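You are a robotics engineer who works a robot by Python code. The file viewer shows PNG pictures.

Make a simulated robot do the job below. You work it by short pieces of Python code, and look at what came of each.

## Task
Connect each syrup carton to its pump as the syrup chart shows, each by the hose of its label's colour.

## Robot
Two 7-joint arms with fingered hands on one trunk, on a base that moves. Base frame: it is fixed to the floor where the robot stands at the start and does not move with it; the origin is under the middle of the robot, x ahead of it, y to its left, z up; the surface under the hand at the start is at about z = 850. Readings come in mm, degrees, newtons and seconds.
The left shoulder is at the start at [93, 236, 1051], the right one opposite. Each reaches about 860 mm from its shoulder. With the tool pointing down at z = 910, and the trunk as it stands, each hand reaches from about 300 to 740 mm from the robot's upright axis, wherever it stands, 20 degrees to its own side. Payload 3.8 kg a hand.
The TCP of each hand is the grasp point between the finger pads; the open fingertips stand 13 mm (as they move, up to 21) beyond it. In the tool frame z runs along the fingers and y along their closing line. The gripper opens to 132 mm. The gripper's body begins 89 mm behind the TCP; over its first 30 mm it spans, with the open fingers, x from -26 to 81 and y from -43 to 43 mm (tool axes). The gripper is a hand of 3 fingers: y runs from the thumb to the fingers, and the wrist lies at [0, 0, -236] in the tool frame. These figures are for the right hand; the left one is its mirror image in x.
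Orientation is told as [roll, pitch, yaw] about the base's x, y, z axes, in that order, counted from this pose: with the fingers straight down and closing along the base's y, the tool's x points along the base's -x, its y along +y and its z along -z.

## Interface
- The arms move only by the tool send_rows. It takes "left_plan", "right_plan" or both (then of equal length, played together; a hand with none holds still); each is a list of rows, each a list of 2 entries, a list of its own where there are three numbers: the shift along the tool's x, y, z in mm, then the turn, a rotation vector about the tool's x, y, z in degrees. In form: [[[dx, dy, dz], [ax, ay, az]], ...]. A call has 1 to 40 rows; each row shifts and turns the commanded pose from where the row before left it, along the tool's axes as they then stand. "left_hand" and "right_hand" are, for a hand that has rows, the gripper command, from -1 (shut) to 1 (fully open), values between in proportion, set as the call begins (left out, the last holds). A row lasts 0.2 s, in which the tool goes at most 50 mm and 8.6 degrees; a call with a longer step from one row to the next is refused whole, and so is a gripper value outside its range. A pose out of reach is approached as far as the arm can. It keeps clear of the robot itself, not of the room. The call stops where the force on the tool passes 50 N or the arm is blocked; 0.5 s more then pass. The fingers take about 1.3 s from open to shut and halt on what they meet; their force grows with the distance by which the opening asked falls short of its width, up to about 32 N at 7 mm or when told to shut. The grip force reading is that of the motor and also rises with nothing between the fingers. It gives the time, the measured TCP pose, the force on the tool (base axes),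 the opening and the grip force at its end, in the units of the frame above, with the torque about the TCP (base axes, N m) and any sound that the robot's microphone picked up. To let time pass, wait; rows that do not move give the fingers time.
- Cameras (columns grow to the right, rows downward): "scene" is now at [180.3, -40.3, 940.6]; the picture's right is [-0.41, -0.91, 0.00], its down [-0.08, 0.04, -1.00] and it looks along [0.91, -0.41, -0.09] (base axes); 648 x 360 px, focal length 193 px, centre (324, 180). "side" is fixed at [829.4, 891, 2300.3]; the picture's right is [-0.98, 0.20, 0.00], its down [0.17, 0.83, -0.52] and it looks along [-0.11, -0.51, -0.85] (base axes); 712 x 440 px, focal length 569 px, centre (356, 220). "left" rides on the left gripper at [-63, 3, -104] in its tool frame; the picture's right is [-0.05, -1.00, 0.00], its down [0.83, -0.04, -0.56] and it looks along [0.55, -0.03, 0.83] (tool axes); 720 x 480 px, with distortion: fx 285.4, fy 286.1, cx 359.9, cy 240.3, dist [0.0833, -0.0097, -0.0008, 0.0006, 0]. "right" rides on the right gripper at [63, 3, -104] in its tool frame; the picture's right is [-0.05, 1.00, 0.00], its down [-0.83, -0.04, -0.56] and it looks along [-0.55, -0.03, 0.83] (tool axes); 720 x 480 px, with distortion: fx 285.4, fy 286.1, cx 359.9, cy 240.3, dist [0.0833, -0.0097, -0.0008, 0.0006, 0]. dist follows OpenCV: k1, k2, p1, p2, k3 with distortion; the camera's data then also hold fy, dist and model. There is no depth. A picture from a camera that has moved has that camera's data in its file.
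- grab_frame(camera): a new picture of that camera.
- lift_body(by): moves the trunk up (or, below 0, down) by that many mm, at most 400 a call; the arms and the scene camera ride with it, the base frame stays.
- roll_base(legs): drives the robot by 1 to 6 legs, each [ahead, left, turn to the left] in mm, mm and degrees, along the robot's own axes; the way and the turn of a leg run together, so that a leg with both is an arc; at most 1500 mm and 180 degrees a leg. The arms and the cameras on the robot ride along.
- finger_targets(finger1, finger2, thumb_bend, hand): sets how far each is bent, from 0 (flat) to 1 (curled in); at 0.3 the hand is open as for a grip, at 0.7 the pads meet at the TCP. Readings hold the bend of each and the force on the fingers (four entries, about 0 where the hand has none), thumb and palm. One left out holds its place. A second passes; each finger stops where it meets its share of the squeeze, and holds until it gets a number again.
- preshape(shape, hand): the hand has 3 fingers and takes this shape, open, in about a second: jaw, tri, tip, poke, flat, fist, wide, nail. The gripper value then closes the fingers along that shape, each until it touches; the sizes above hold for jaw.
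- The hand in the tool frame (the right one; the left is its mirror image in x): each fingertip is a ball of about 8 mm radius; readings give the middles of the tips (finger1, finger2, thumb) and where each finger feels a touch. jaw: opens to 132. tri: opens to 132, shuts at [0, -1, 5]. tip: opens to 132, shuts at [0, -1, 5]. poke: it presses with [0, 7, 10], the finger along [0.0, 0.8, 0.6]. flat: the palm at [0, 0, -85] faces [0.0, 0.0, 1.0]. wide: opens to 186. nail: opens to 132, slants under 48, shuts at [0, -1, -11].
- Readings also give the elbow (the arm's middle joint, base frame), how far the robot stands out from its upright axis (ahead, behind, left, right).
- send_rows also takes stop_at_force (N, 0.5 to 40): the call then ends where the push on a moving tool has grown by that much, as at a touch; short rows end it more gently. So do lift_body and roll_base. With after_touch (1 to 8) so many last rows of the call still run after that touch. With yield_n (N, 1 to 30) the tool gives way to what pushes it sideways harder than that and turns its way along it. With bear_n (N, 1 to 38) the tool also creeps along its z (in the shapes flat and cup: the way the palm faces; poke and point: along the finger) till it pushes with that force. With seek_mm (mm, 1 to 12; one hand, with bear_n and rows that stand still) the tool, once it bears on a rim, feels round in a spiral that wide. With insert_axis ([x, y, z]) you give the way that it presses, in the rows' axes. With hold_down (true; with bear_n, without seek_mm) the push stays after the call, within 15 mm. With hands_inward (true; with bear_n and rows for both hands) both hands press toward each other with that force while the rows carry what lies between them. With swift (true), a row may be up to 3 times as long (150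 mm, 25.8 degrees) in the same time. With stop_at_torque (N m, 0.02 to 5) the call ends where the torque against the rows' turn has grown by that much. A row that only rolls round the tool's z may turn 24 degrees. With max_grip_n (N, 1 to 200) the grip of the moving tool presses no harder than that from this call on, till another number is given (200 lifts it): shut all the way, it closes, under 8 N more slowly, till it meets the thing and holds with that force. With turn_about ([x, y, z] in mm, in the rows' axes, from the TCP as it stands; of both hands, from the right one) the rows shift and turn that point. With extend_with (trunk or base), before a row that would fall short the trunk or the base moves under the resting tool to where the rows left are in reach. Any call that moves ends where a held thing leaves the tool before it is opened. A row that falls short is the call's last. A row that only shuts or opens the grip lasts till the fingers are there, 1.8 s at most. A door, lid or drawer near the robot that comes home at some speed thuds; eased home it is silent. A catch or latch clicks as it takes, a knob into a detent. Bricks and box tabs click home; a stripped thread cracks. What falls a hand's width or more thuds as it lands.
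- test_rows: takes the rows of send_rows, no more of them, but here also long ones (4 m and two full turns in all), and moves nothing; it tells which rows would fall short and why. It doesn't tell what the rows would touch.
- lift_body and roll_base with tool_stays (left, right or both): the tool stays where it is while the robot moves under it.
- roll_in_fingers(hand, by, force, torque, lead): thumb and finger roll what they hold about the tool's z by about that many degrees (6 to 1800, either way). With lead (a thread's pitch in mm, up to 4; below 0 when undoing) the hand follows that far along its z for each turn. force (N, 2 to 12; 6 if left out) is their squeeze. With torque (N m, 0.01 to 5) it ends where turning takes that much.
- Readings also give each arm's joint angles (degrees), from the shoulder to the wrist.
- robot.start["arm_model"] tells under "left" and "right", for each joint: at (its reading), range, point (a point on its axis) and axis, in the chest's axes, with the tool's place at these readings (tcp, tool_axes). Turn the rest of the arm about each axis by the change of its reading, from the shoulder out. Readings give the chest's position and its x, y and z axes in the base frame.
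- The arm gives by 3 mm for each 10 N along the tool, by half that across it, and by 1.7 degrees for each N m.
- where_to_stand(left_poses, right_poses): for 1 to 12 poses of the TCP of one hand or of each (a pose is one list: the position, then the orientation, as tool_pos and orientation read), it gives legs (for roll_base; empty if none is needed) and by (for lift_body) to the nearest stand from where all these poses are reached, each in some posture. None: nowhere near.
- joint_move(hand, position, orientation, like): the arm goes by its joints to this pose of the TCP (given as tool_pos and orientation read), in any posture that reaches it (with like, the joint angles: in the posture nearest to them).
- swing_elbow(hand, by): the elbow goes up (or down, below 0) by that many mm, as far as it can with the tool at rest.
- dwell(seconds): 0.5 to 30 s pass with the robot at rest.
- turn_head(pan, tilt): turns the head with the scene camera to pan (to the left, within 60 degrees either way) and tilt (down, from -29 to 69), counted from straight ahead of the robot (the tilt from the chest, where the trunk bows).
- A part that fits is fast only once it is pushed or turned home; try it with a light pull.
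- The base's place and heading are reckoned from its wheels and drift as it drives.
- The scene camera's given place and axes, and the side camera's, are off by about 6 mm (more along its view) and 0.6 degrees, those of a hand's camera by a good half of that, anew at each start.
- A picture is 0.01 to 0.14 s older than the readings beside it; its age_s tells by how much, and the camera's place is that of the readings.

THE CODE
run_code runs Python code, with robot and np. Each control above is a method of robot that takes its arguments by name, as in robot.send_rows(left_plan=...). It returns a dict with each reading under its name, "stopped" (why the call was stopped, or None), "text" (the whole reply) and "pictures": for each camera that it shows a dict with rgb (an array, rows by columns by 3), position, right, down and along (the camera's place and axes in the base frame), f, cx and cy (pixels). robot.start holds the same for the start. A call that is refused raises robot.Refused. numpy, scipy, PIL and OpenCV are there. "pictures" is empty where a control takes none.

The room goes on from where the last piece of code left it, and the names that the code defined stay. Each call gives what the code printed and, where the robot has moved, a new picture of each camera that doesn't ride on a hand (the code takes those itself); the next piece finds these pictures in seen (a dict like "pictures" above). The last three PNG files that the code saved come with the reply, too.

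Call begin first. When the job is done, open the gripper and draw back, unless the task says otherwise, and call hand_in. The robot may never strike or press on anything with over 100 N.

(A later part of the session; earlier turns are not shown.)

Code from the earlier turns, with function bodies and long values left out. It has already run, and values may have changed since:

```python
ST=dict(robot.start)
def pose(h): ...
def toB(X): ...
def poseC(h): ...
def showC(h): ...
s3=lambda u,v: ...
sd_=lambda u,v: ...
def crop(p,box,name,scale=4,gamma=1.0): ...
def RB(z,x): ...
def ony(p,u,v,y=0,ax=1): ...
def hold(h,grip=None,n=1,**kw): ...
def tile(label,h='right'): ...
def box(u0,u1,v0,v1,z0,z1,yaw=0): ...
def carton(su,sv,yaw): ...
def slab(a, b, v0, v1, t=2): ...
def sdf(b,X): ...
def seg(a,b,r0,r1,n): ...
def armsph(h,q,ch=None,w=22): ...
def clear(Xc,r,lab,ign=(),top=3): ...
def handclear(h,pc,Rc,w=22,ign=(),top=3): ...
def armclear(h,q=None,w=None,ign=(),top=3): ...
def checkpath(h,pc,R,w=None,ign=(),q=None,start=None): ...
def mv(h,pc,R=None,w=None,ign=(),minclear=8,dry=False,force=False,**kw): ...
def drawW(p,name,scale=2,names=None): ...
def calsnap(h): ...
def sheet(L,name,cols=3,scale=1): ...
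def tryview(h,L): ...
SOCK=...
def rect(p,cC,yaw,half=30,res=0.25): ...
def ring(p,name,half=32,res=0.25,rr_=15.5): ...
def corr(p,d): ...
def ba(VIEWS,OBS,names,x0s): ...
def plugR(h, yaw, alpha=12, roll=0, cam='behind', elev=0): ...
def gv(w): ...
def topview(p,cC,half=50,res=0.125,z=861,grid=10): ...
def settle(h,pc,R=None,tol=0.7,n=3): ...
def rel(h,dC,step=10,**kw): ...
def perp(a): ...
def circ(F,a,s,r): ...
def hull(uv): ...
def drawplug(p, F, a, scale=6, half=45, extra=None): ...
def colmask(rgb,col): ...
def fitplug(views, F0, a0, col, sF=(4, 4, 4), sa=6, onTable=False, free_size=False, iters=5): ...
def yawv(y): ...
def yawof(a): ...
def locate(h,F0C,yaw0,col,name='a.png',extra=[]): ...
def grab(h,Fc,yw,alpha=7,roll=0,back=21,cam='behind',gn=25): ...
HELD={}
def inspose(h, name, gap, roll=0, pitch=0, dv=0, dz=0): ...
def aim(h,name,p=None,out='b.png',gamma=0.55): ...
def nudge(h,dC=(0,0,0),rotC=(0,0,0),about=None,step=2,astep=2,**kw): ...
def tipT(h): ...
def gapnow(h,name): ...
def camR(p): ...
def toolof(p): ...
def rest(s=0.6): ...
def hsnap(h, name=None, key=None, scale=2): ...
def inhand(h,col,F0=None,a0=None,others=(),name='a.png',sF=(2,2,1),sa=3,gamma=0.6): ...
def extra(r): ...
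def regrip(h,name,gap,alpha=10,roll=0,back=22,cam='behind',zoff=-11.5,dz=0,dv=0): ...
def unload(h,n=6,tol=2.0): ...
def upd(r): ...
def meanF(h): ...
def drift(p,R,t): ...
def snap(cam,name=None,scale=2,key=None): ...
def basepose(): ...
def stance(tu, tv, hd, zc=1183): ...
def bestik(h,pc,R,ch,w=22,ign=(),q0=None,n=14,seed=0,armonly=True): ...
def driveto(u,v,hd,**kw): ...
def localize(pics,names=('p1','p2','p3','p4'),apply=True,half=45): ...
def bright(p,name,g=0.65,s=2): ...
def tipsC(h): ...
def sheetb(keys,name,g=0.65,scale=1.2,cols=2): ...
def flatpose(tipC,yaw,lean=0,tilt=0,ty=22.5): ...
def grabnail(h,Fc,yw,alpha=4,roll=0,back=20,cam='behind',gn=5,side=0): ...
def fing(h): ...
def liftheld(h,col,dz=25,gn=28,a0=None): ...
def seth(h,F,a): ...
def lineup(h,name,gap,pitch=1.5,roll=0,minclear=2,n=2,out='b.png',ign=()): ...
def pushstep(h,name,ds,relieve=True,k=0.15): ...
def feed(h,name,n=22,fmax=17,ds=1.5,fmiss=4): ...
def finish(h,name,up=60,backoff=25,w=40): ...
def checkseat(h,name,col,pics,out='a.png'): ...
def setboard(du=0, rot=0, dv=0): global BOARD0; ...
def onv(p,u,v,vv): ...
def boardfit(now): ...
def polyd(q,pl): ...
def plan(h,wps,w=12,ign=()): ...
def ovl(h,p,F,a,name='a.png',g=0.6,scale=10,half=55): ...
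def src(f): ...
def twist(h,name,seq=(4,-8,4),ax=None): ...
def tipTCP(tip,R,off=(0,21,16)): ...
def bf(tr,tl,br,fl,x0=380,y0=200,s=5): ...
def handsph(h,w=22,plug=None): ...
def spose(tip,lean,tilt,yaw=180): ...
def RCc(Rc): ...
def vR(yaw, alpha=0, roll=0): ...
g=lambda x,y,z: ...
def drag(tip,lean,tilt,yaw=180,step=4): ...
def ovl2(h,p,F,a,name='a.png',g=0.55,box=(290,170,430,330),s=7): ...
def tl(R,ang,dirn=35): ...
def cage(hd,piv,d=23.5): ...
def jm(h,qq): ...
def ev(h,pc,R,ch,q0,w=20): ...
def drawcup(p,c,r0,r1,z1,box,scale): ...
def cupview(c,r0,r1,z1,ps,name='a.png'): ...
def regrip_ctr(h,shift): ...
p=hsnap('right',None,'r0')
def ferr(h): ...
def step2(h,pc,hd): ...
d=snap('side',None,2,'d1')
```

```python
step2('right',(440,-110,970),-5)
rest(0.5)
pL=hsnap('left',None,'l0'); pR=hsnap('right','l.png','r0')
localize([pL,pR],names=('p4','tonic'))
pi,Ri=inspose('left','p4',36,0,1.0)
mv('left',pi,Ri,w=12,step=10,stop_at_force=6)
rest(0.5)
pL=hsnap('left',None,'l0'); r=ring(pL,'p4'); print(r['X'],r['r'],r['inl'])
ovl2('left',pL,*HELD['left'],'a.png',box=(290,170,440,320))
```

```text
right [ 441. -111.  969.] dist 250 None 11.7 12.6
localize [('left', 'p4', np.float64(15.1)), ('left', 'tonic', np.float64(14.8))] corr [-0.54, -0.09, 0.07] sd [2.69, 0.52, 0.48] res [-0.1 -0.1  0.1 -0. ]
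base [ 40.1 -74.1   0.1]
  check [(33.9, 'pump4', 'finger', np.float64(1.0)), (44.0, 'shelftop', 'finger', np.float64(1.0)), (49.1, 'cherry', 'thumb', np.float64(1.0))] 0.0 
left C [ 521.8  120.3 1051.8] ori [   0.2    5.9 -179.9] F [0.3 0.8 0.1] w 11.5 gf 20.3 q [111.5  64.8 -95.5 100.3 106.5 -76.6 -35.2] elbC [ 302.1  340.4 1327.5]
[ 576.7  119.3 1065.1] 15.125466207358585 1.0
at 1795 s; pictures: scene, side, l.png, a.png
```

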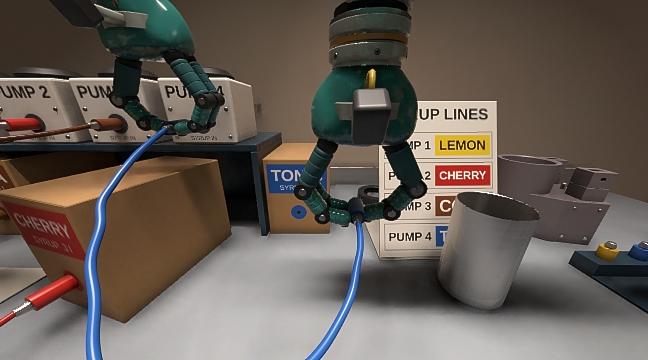

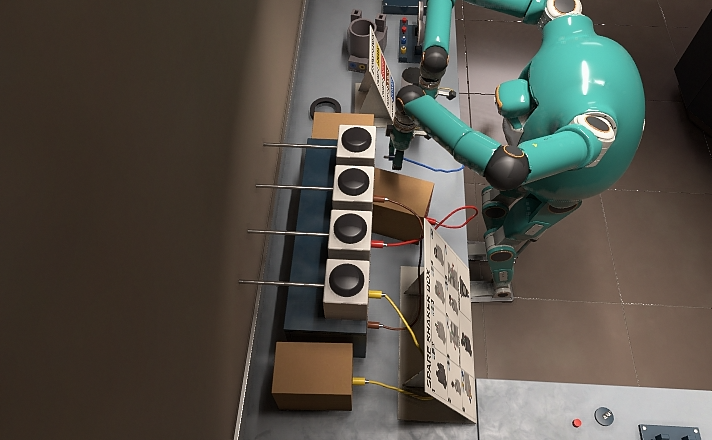

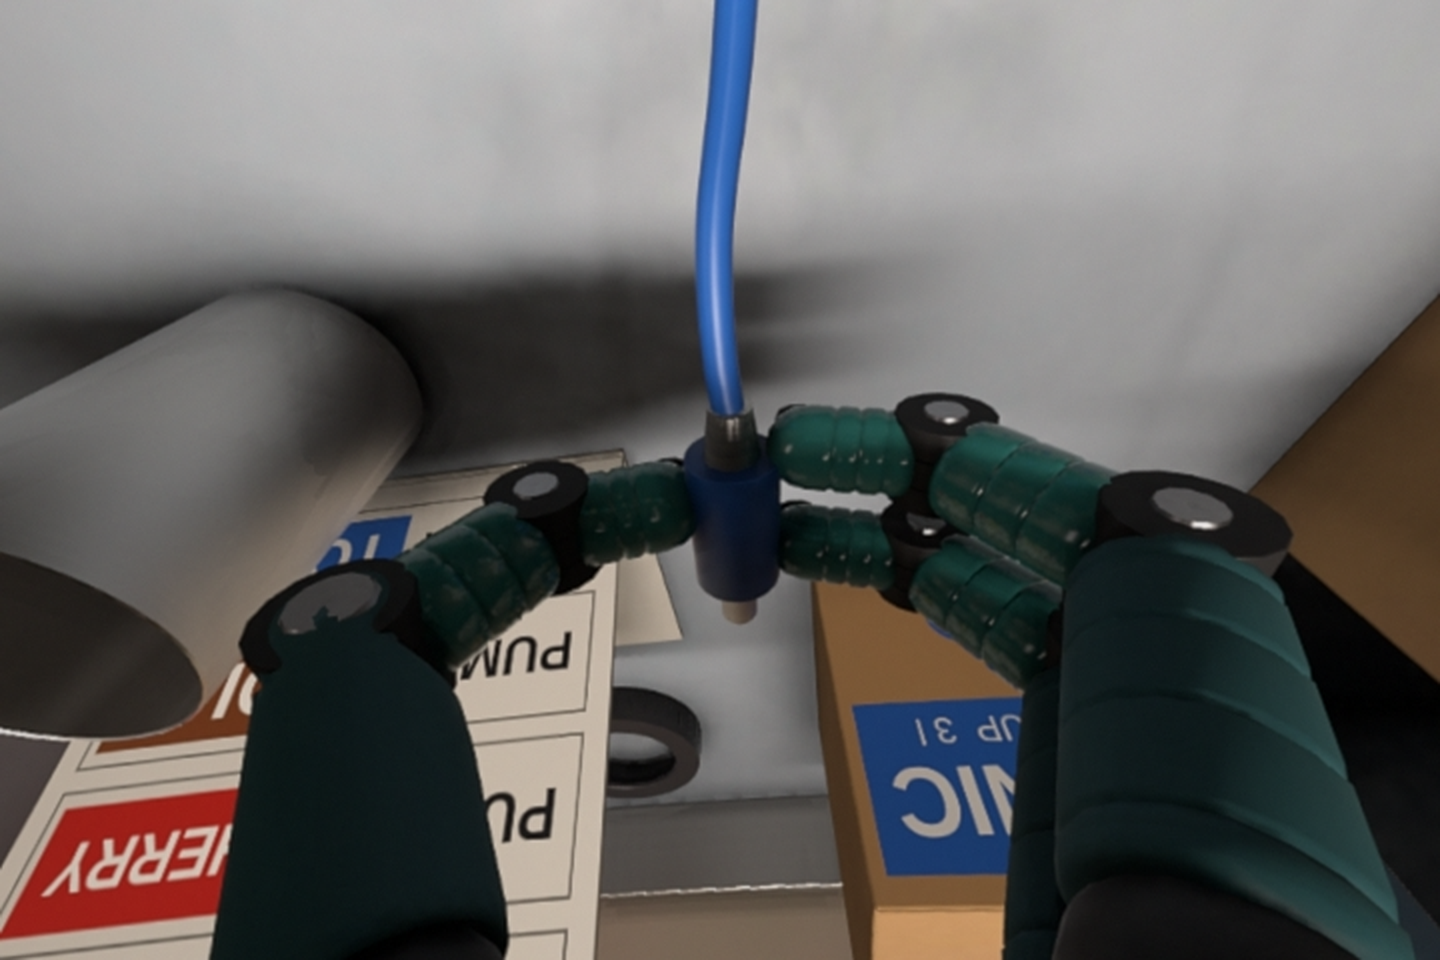

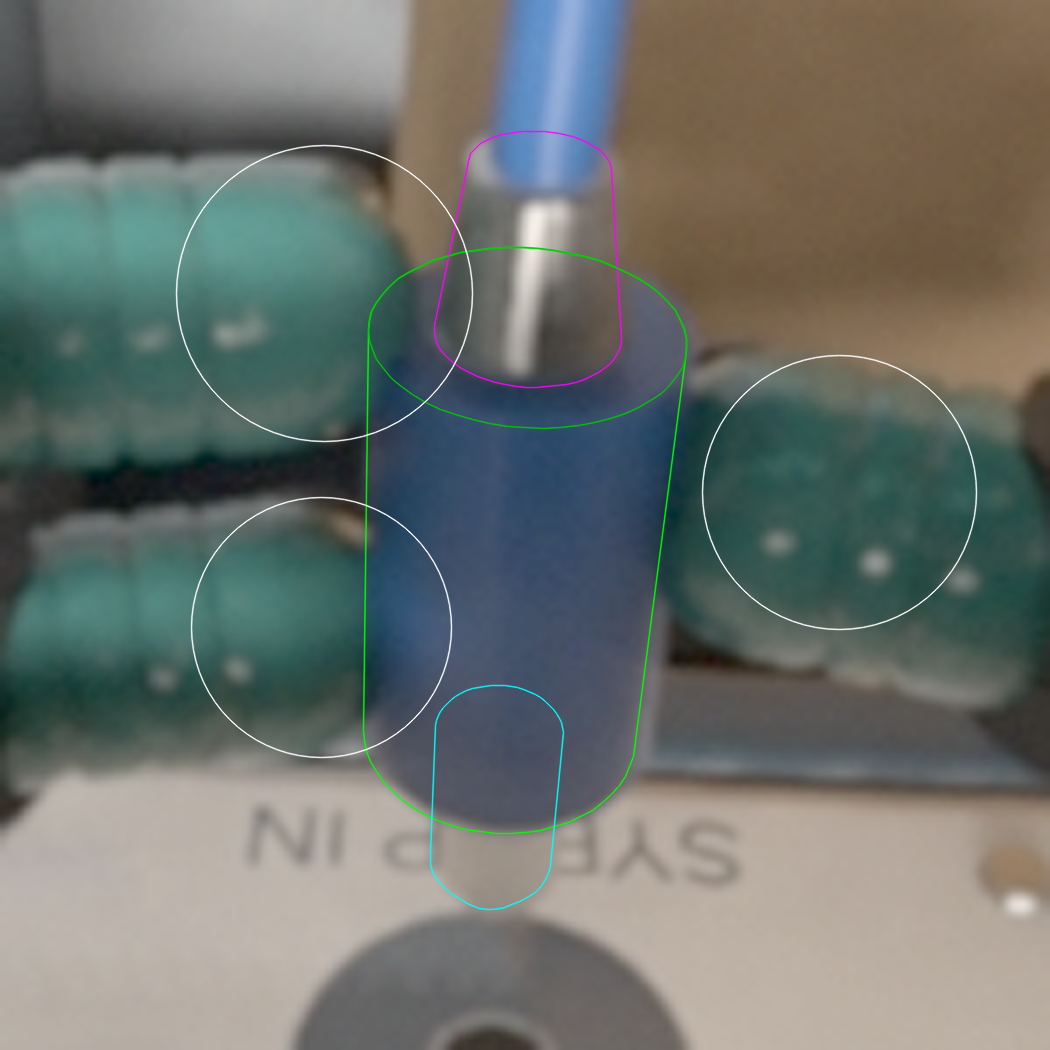

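```python
seth('left',np.array([19.3,1.6,-11.3]),np.array([0.996,-0.005,0.085]))
lineup('left','p4',20,pitch=1.0)
r=feed('left','p4',n=8,fmax=7); print(r)
p=hsnap('left',None,'l0')
ovl2('left',p,*HELD['left'],'a.png',box=(290,170,440,320))
```

```text
ring X [ 576.7  120.1 1065.9] r 15.12 inl 0.90; socket-tip: along 6.0 left -0.3 up 0.7; plug yaw err 0.3 pitch 1.0
ring X [ 576.7  120.  1065. ] r 15.10 inl 0.88; socket-tip: along 5.9 left 0.7 up 0.9; plug yaw err 0.3 pitch 1.0
ring X [ 576.7  120.  1065.5] r 15.14 inl 0.93; socket-tip: along 6.1 left 0.6 up -0.2; plug yaw err 0.3 pitch 1.0
  gap 16.9 l 0.7 u -0.6 | F -0.2 l -0.0 u 0.1 | w 11.9 M [-0.01, -0.01, -0.01]
  gap 15.8 l -0.8 u -1.5 | F -0.1 l 0.5 u -0.7 | w 11.9 M [-0.01, -0.04, 0.01]
  gap 14.0 l -0.3 u -1.7 | F -0.1 l -0.2 u -0.1 | w 11.9 M [0.02, -0.0, 0.0]
  gap 12.5 l -0.9 u -1.2 | F -0.1 l 0.1 u -0.9 | w 11.9 M [0.02, -0.0, -0.05]
  gap 11.1 l -1.6 u -0.2 | F -1.0 l 0.2 u -1.1 | w 11.9 M [-0.01, 0.01, 0.03]
  gap 9.5 l -1.3 u -0.3 | F -2.1 l 0.3 u -1.6 | w 11.9 M [-0.01, -0.0, -0.01]
  gap 8.7 l -1.1 u 0.2 | F -2.6 l 0.9 u -1.7 | w 11.9 M [0.0, 0.0, 0.0]
  gap 8.6 l -1.1 u 0.2 | F -2.9 l 0.7 u -1.3 | w 11.9 M [0.02, -0.04, 0.01]
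None
at 1808 s; pictures: scene, side, b.png, a.png
```

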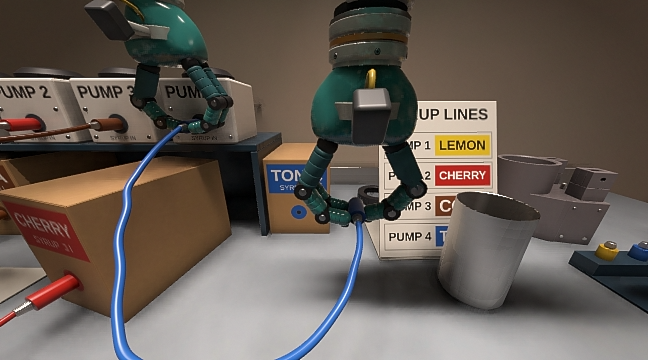

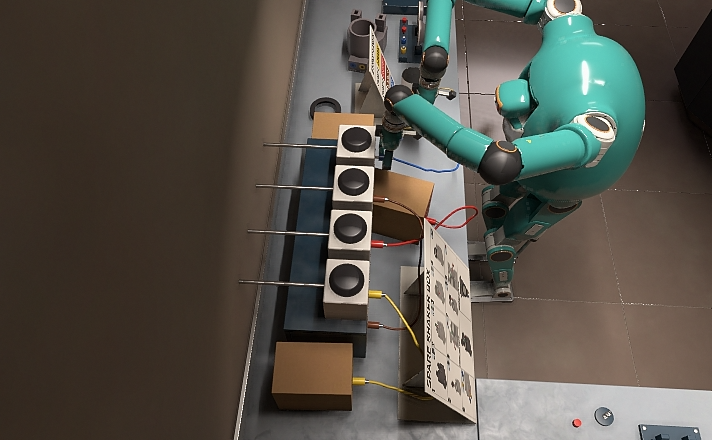

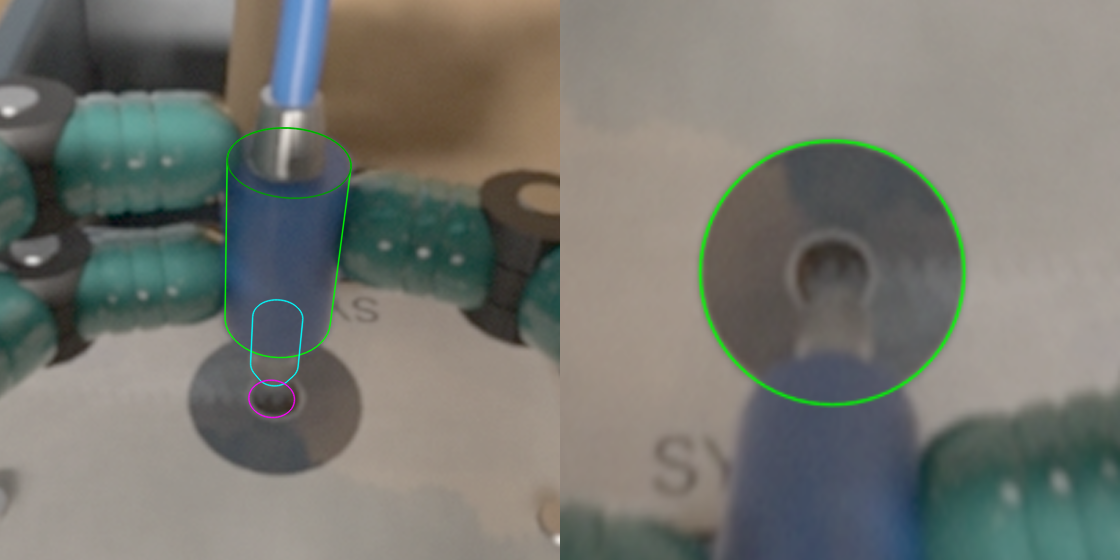

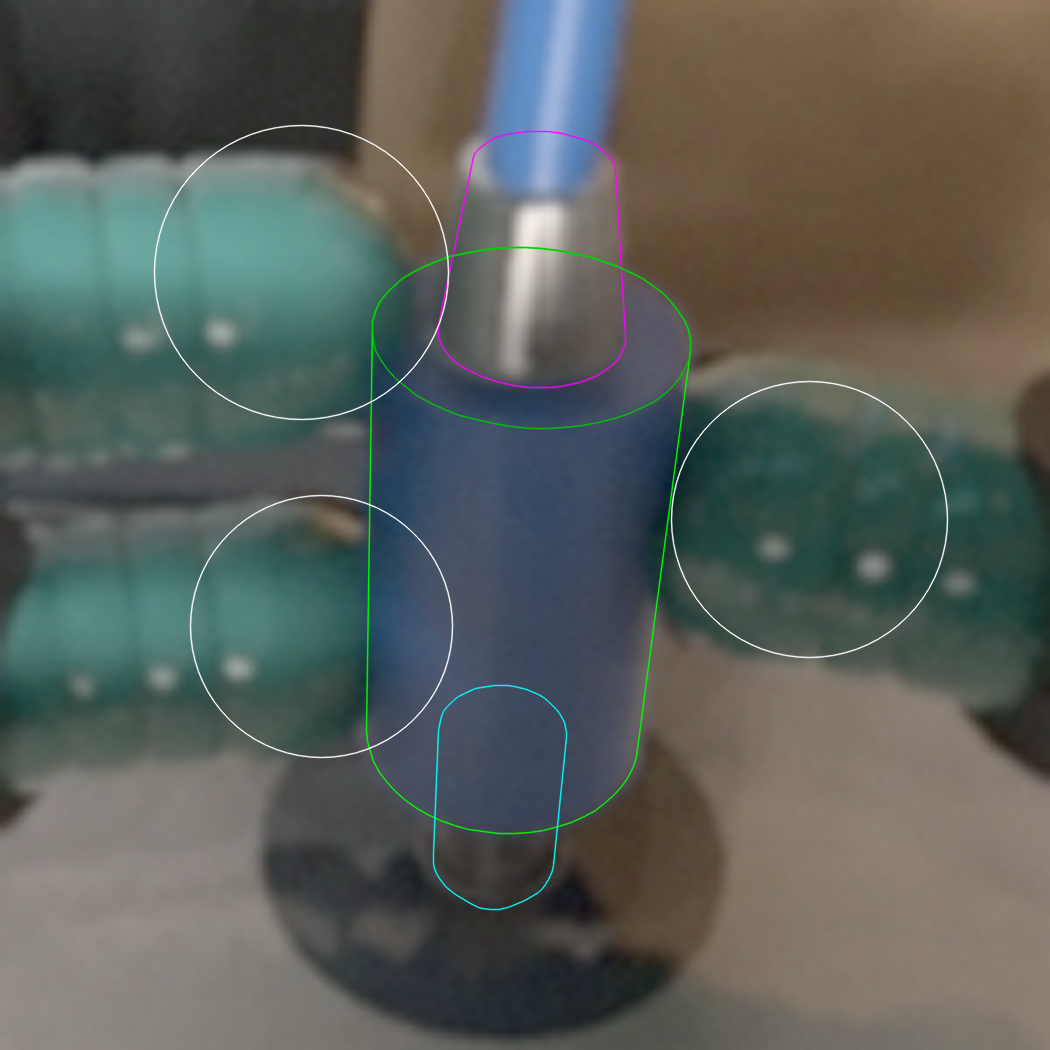

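```python
hold('left',-1,2,max_grip_n=28)
r=feed('left','p4',n=14,fmax=18); print(r)
p=hsnap('left',None,'l0')
ovl2('left',p,*HELD['left'],'a.png',box=(290,170,440,320))
```

```text
gap 5.5 l -0.4 u -0.6 | F -2.9 l 0.7 u -0.8 | w 11.5 M [-0.02, -0.05, 0.05]
  gap 8.2 l -0.6 u 1.0 | F -4.5 l 0.6 u -0.7 | w 11.5 M [0.02, -0.06, 0.03]
  gap 4.3 l -1.6 u 1.2 | F -6.0 l -0.4 u -0.4 | w 11.5 M [0.02, -0.08, -0.01]
  gap 2.9 l -0.1 u 0.5 | F -8.8 l 0.1 u -0.8 | w 11.6 M [-0.0, -0.1, 0.03]
  gap 2.6 l -0.0 u 0.5 | F -10.0 l 1.0 u -0.4 | w 11.6 M [-0.0, -0.14, 0.02]
  gap 2.0 l -0.1 u -0.4 | F -11.6 l -0.4 u -0.7 | w 11.6 M [0.03, -0.15, -0.02]
HEARD: snap
  gap -0.4 l -1.2 u -0.3 | F -8.7 l -0.4 u -2.1 | w 11.5 M [0.01, -0.06, -0.06]
SNAP
snap
at 1815 s; pictures: scene, side, a.png
```

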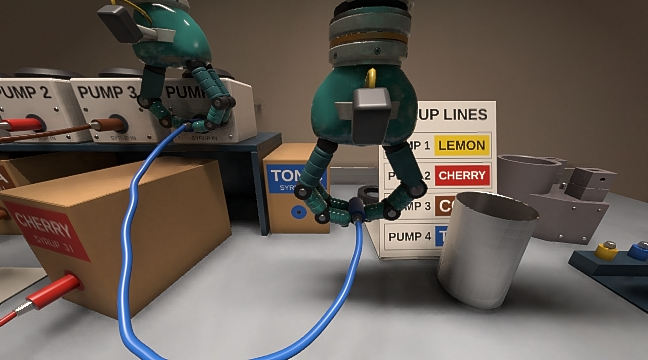

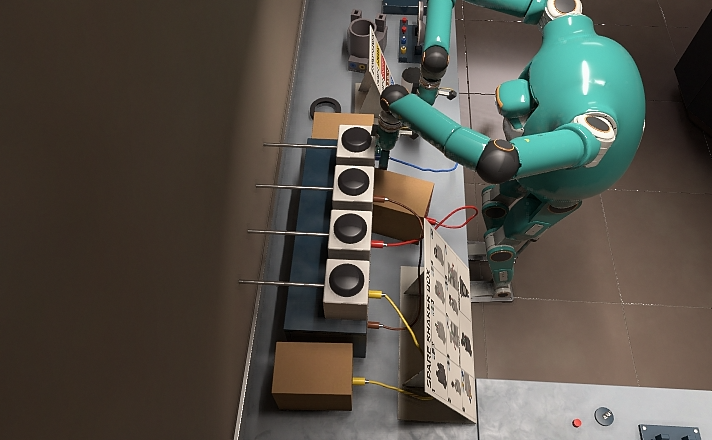

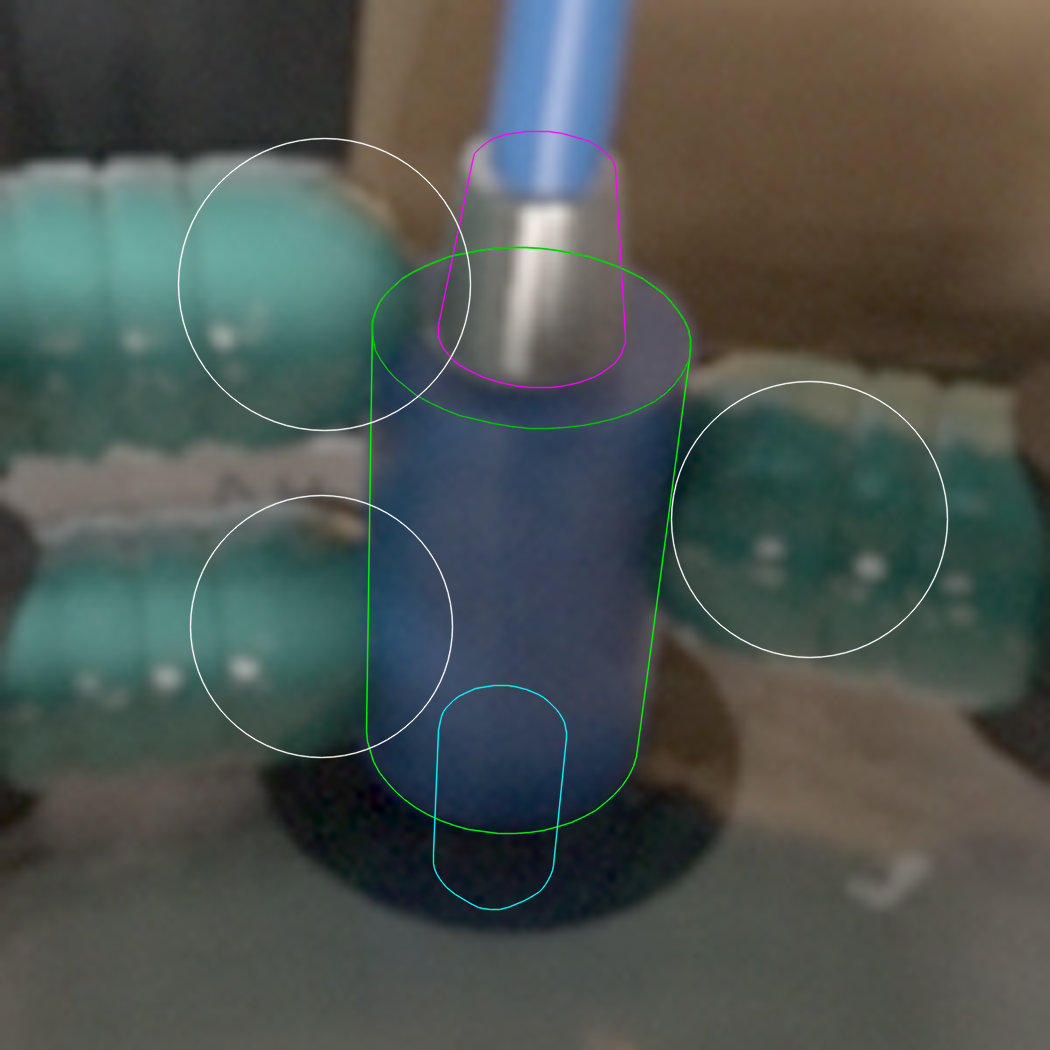

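```python
pushstep('left','p4',1.0)
pushstep('left','p4',1.0)
unload('left')
hold('left',gv(34),5)
nudge('left',(-5,0,3),quiet=True)
nudge('left',(-6,0,32),step=5,quiet=True)
rest(0.5); showC('left')
p=hsnap('left','l.png','l0')
mv('left',np.array([520,125,1160.]),pose('left')[1],w=34,step=15,stop_at_force=6,quiet=True)
mv('left',np.array([420,220,1230.]),vR(0,4),w=34,step=25,stop_at_force=6,quiet=True)
d=snap('side',None,2,'d1'); crop(d,(300,60,520,260),'b.png',scale=5)
fing('right')
```

```text
gap -0.7 l -0.8 u 0.2 | F -9.6 l 1.1 u 0.3 | w 11.6 M [0.0, -0.13, -0.05]
  gap -1.4 l -1.6 u -1.0 | F -12.6 l 0.9 u 0.6 | w 11.6 M [-0.02, -0.15, -0.05]
unloaded [-1.4 -1.   0.3]
left C [ 547.1  122.4 1087.7] ori [ -0.4   5.9 179.8] F [-0.1 -0.  -0.6] w 35.4 gf 0.0 q [114.   62.  -95.1  91.3 109.5 -80.9 -40.9] elbC [ 304.6  324.4 1339.5]
  tips [[12.2, 13.9, -12.3], [-12.2, 12.9, -10.6], [0.0, -15.2, -12.1]] ff [9.7, 8.9, 0.1, 0.1, 18.6, 0.1] touch [[10.6, 8.4, -12.0], [-12.0, 8.6, -10.7], [0.1, -9.8, -11.2]] w 12.3 gf 19.5 M [0.0, -0.01, -0.03]
at 1836 s; pictures: scene, side, l.png, b.png
```

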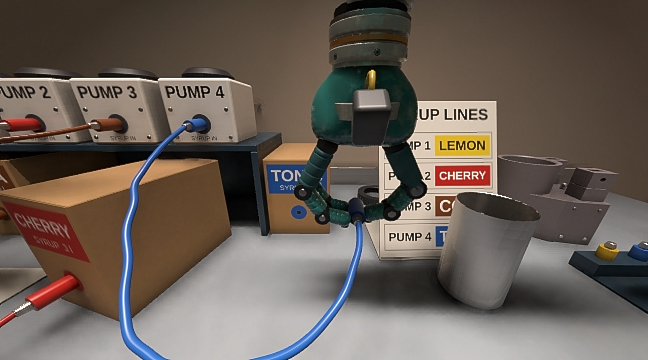

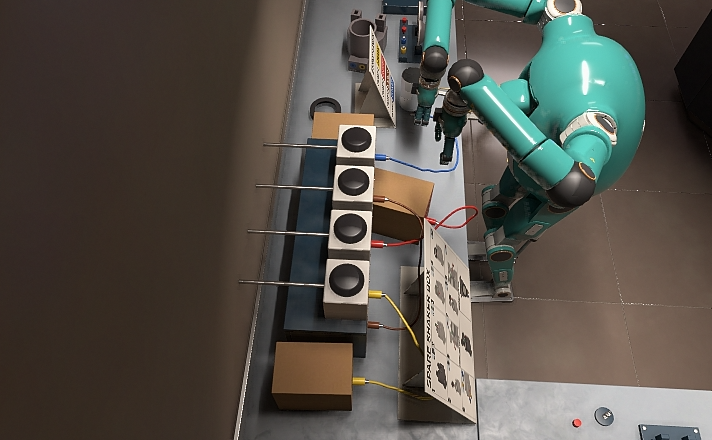

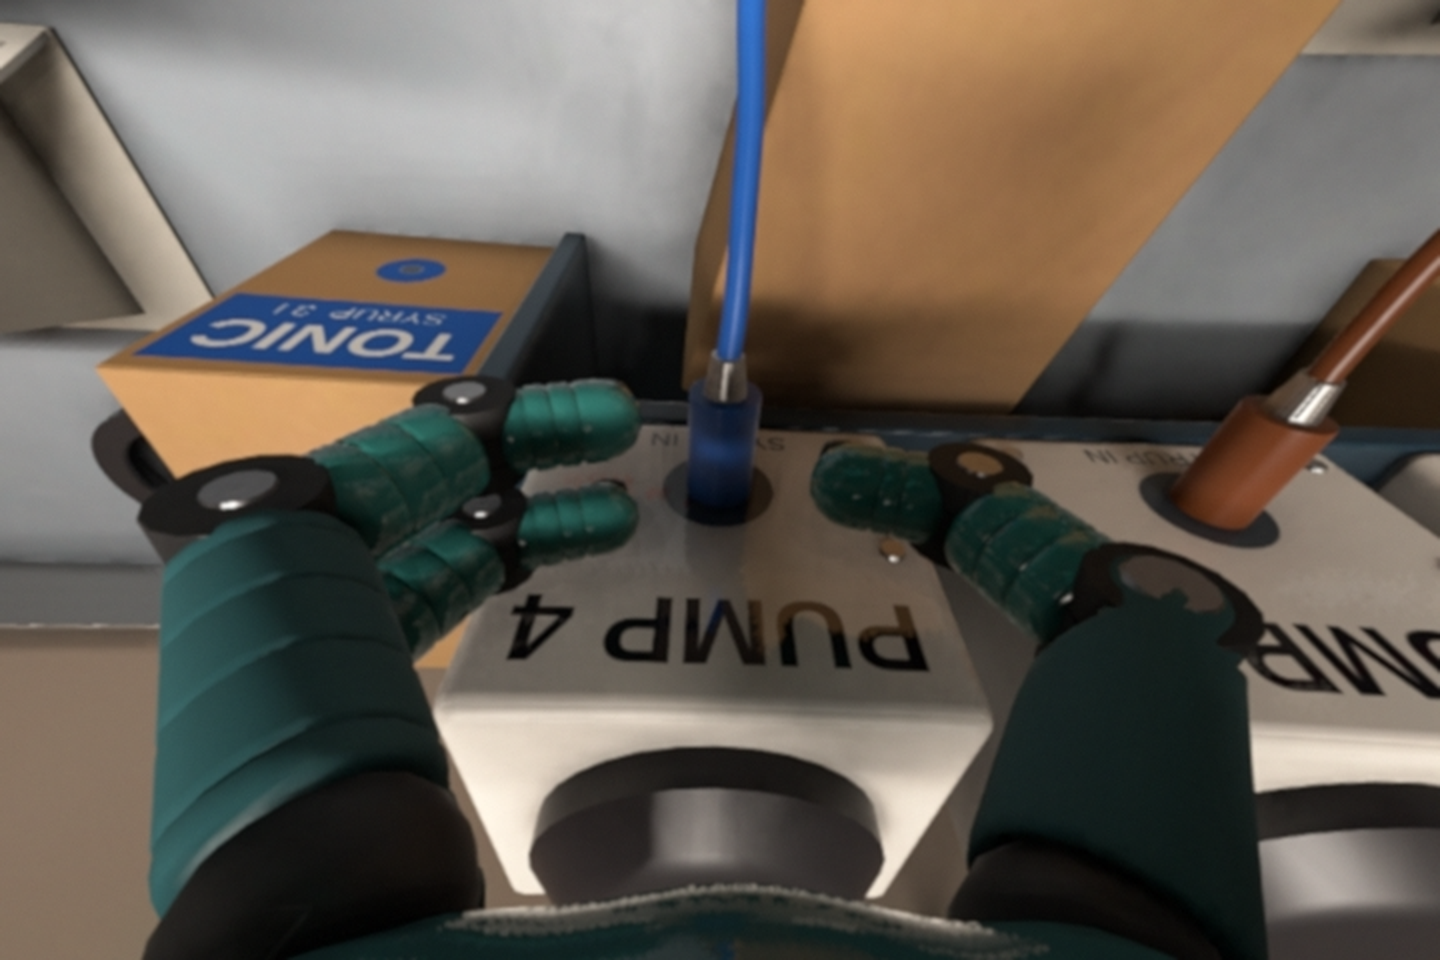

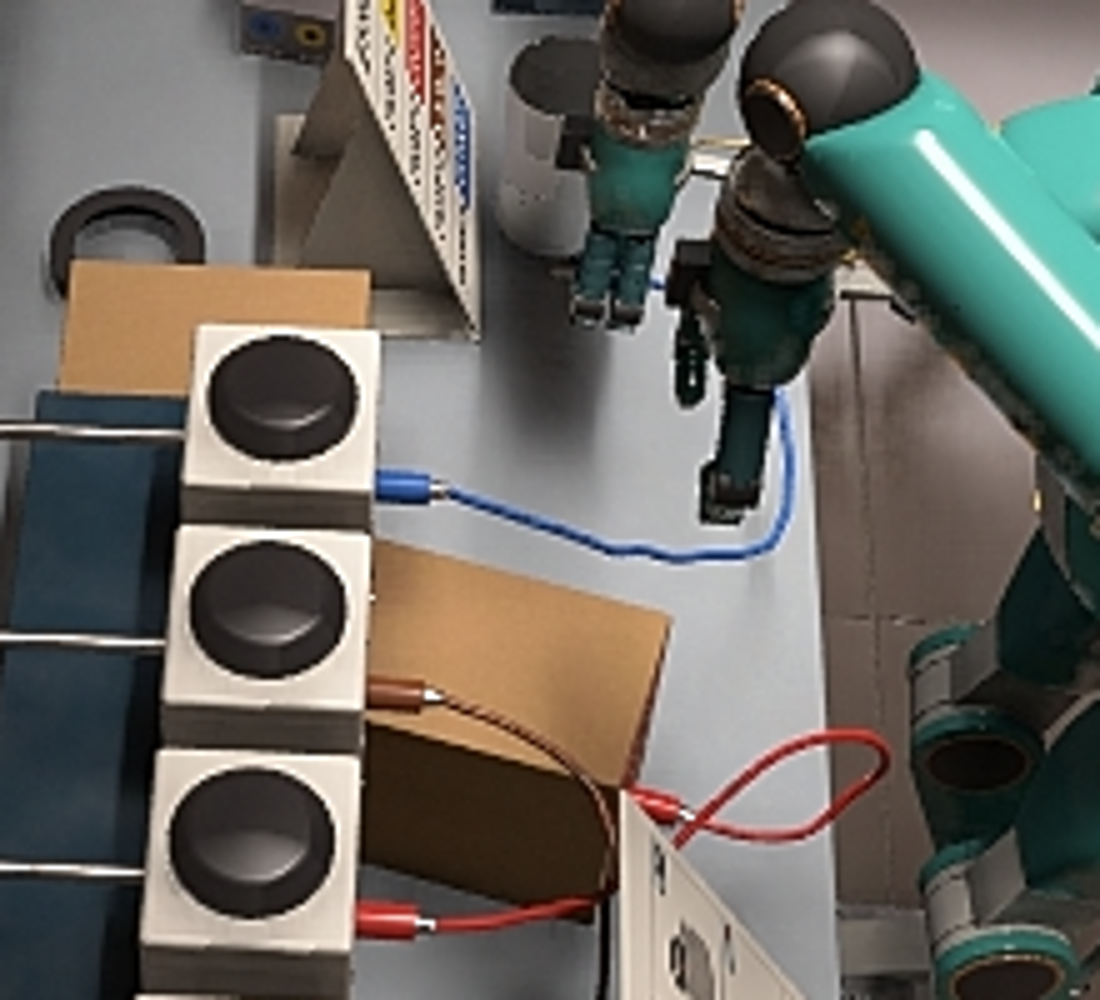

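```python
SOCK['tonic']=(SOCK['tonic'][0]+np.array([1.5,0,0]),SOCK['tonic'][1])
ROLL=17
pi,Ri=inspose('right','tonic',45,ROLL,1.0); p0,_=inspose('right','tonic',0,ROLL,1.0)
w1=np.array([480,-40,925.])
plan('right',[(w1,Ri),(pi,Ri),(p0,Ri)],w=13)
mv('right',w1,Ri,w=13,step=14,stop_at_force=6,quiet=True)
mv('right',pi,Ri,w=13,step=10,stop_at_force=6)
rest(0.5)
pR=hsnap('right','l.png','r0'); r=ring(pR,'tonic'); print(r['X'],r['r'],r['inl'])
ovl2('right',pR,*HELD['right'],'a.png',box=(295,180,445,330))
```

```text
[480. -40. 925.] ([(67.0, 'counter', 'thumb', np.float64(1.0)), (78.3, 'cup', 'thumb', np.float64(0.17)), (80.2, 'schart', 'thumb', np.float64(1.0))], np.float64(0.0), array([ 87.4,  37.3, -77.4,  99.1,  84.7, -66.3,  -9.7]))
[524. -25. 887.] ([(28.6, 'counter', 'thumb', np.float64(1.0)), (38.3, 'shelfR', 'finger', np.float64(1.0)), (40.2, 'tonic', 'finger', np.float64(1.0))], np.float64(0.0), array([ 85.2,  30.6, -78.7,  84.7,  85.1, -63.8, -18.7]))
[569. -25. 887.] ([(-4.8, 'tonic', 'finger', np.float64(1.0)), (13.7, 'shelfR', 'finger', np.float64(1.0)), (28.6, 'counter', 'thumb', np.float64(0.33))], np.float64(0.1), array([ 85.8,  26.5, -77.3,  71.3,  89. , -64.7, -29. ]))
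  check [(28.6, 'counter', 'thumb', np.float64(1.0)), (38.4, 'shelfR', 'finger', np.float64(1.0)), (40.2, 'tonic', 'finger', np.float64(1.0))] 0.0 
right C [526.3 -26.5 885.1] ori [17.1 -5.1 -0.7] F [ 0.   0.4 -0.5] w 12.3 gf 20.1 q [ 85.   30.7 -78.4  84.6  84.8 -63.8 -19.1] elbC [ 381.1 -363.1 1157. ]
[587.2 -26.1 899.1] 15.258294824697181 1.0
at 1844 s; pictures: scene, side, l.png, a.png
```

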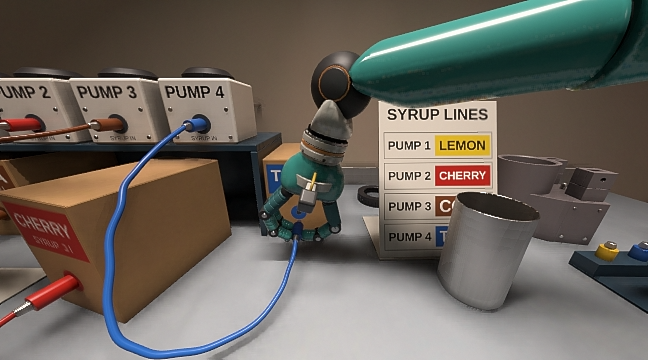

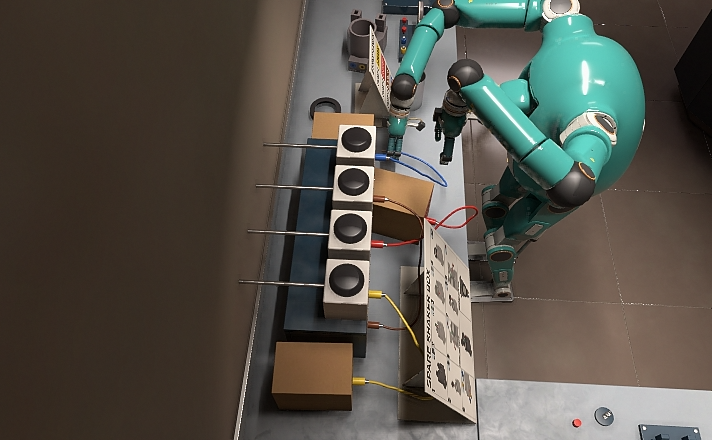

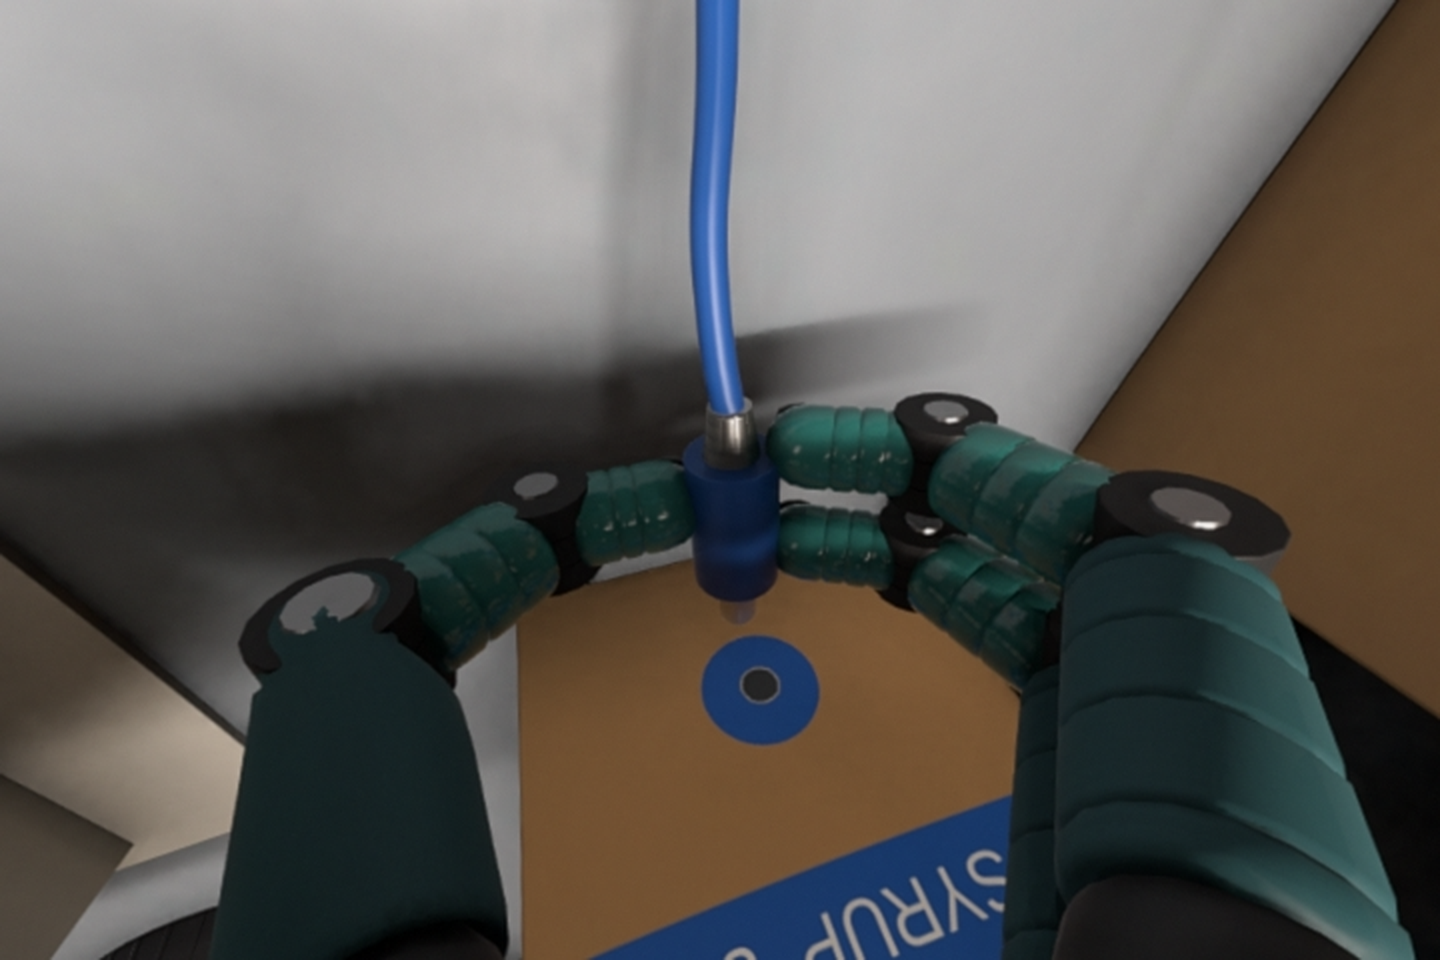

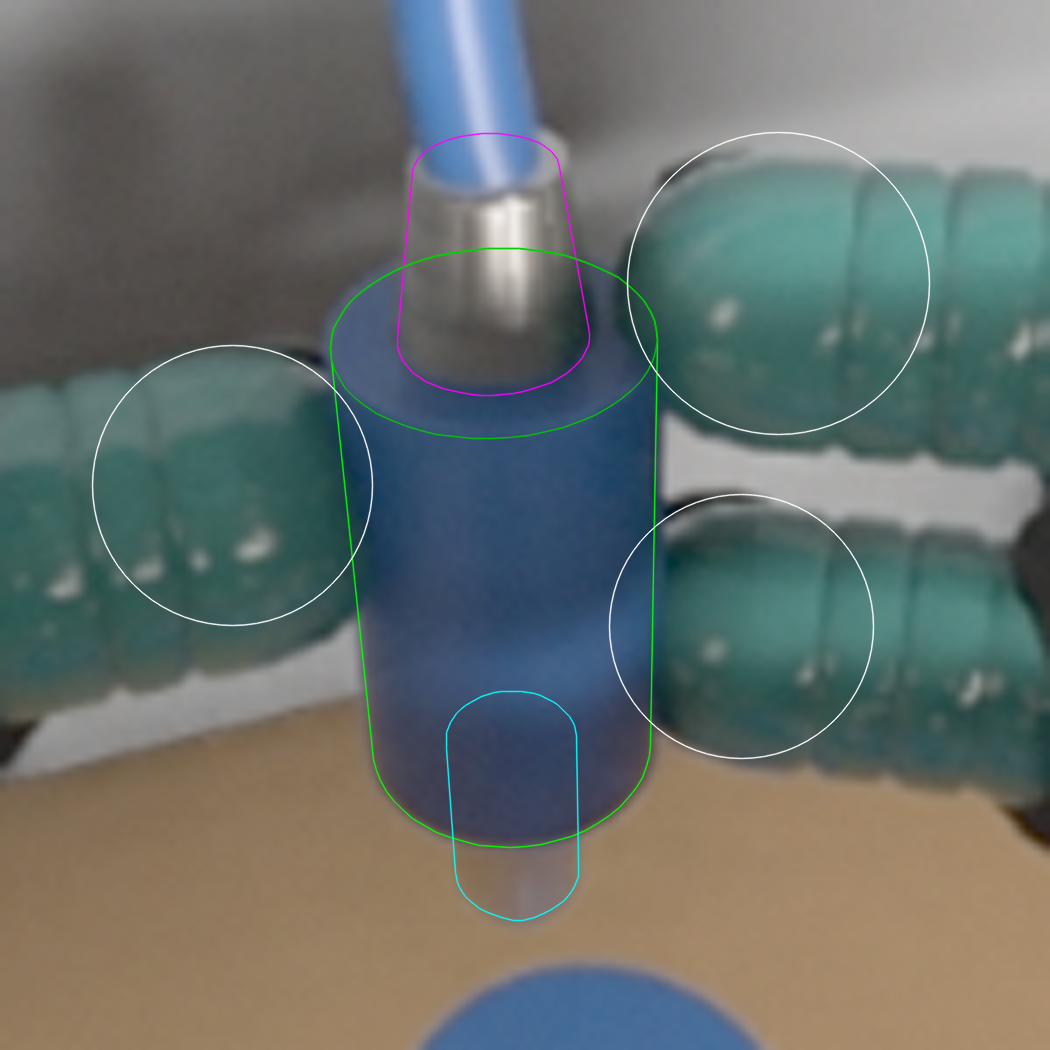

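```python
p=pR
a=g(593,958,940); b=g(1010,795,940); print(a,b,np.degrees(np.arctan2(-(b-a)[0],(b-a)[1])))
a=g(600,577,850); b=g(690,558,850); print(a,b)
SOCK['tonic']=(np.array([587.2,-26.3,899.1]),0.0)
lineup('right','tonic',20,pitch=1.0,roll=ROLL)
showC('right')
```

```text
[586.2 -73.7 940. ] [586.5  16.2 940. ] -0.19119766463474927
[585.5 -60.5 850. ] [587.2 -31.6 850. ]
ring X [587.2 -26.1 898.7] r 15.29 inl 0.92; socket-tip: along 7.8 left -0.7 up -0.4; plug yaw err -0.3 pitch 1.0
ring X [587.2 -27.  899.1] r 15.24 inl 0.92; socket-tip: along 7.5 left 0.3 up 0.9; plug yaw err -0.3 pitch 1.0
ring X [587.2 -27.5 899.3] r 15.18 inl 0.88; socket-tip: along 7.0 left 0.3 up 0.3; plug yaw err -0.3 pitch 1.0
right C [547.9 -22.8 886.4] ori [16.9 -4.7 -1.2] F [-0.1  0.5 -0.1] w 12.3 gf 20.3 q [ 85.5  27.8 -77.4  77.1  86.8 -64.9 -23.9] elbC [ 382.  -349.9 1157.3]
at 1848 s; pictures: scene, side, b.png
```

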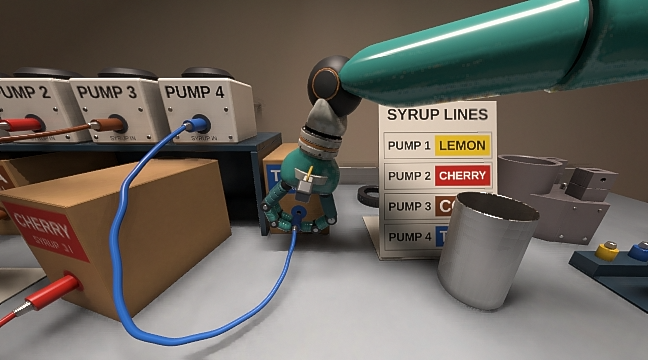

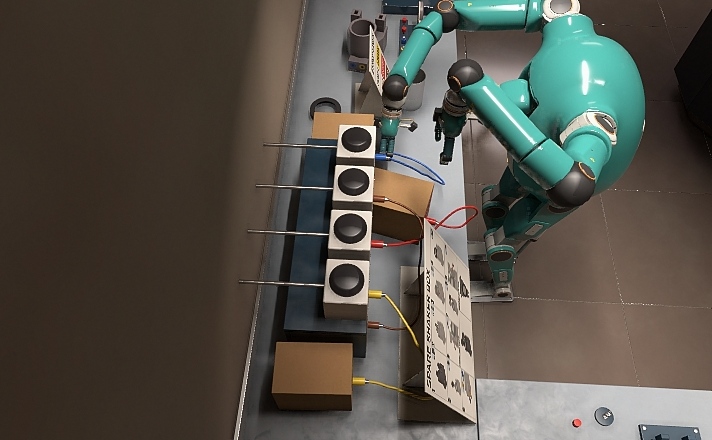

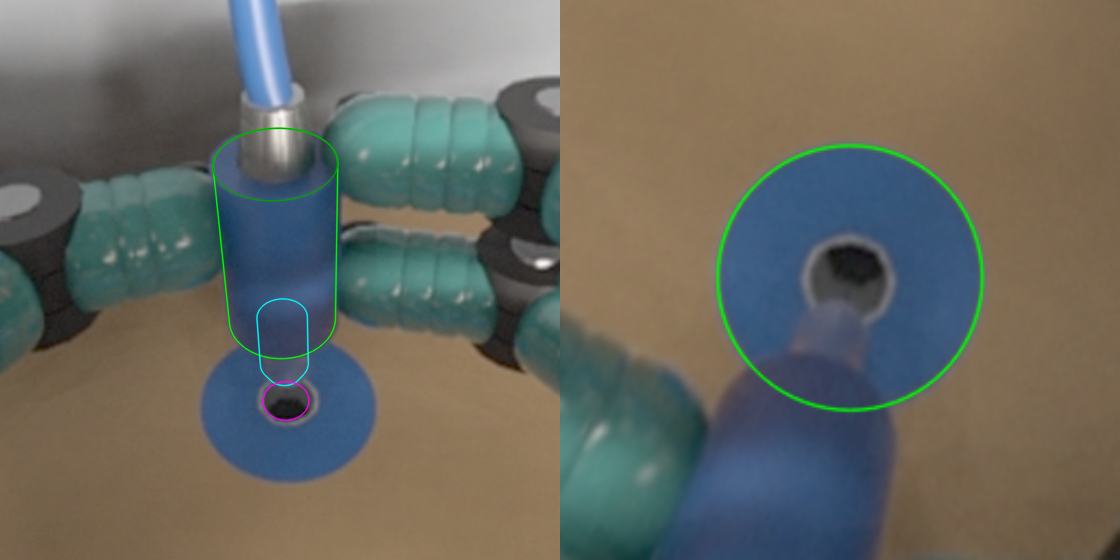

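```python
r=feed('right','tonic',n=8,fmax=7); print(r)
p=hsnap('right',None,'r0')
ovl2('right',p,*HELD['right'],'a.png',box=(295,180,445,330))
```

```text
gap 18.9 l -0.1 u -0.2 | F -0.0 l -0.0 u -0.2 | w 12.3 M [-0.01, 0.01, 0.01]
  gap 18.2 l -0.2 u -1.3 | F 0.1 l 0.3 u -0.4 | w 12.3 M [-0.0, -0.02, 0.01]
  gap 17.0 l 0.2 u 0.7 | F 0.1 l -0.1 u -0.4 | w 12.3 M [0.02, 0.03, 0.02]
  gap 16.3 l -0.7 u -0.1 | F -0.2 l -0.0 u -0.2 | w 12.3 M [-0.01, 0.01, -0.01]
  gap 14.0 l 1.1 u -0.8 | F 0.4 l -0.4 u -0.3 | w 12.3 M [0.01, 0.0, 0.01]
  gap 13.5 l -0.2 u -0.8 | F -0.2 l -1.3 u 0.1 | w 12.4 M [0.04, -0.01, -0.02]
  gap 12.8 l 1.1 u 0.5 | F -2.0 l -0.6 u 0.7 | w 12.5 M [-0.03, -0.02, -0.01]
  gap 12.1 l 0.4 u -0.1 | F -3.5 l -0.7 u 0.4 | w 12.5 M [-0.01, -0.08, -0.03]
None
at 1856 s; pictures: scene, side, a.png
```

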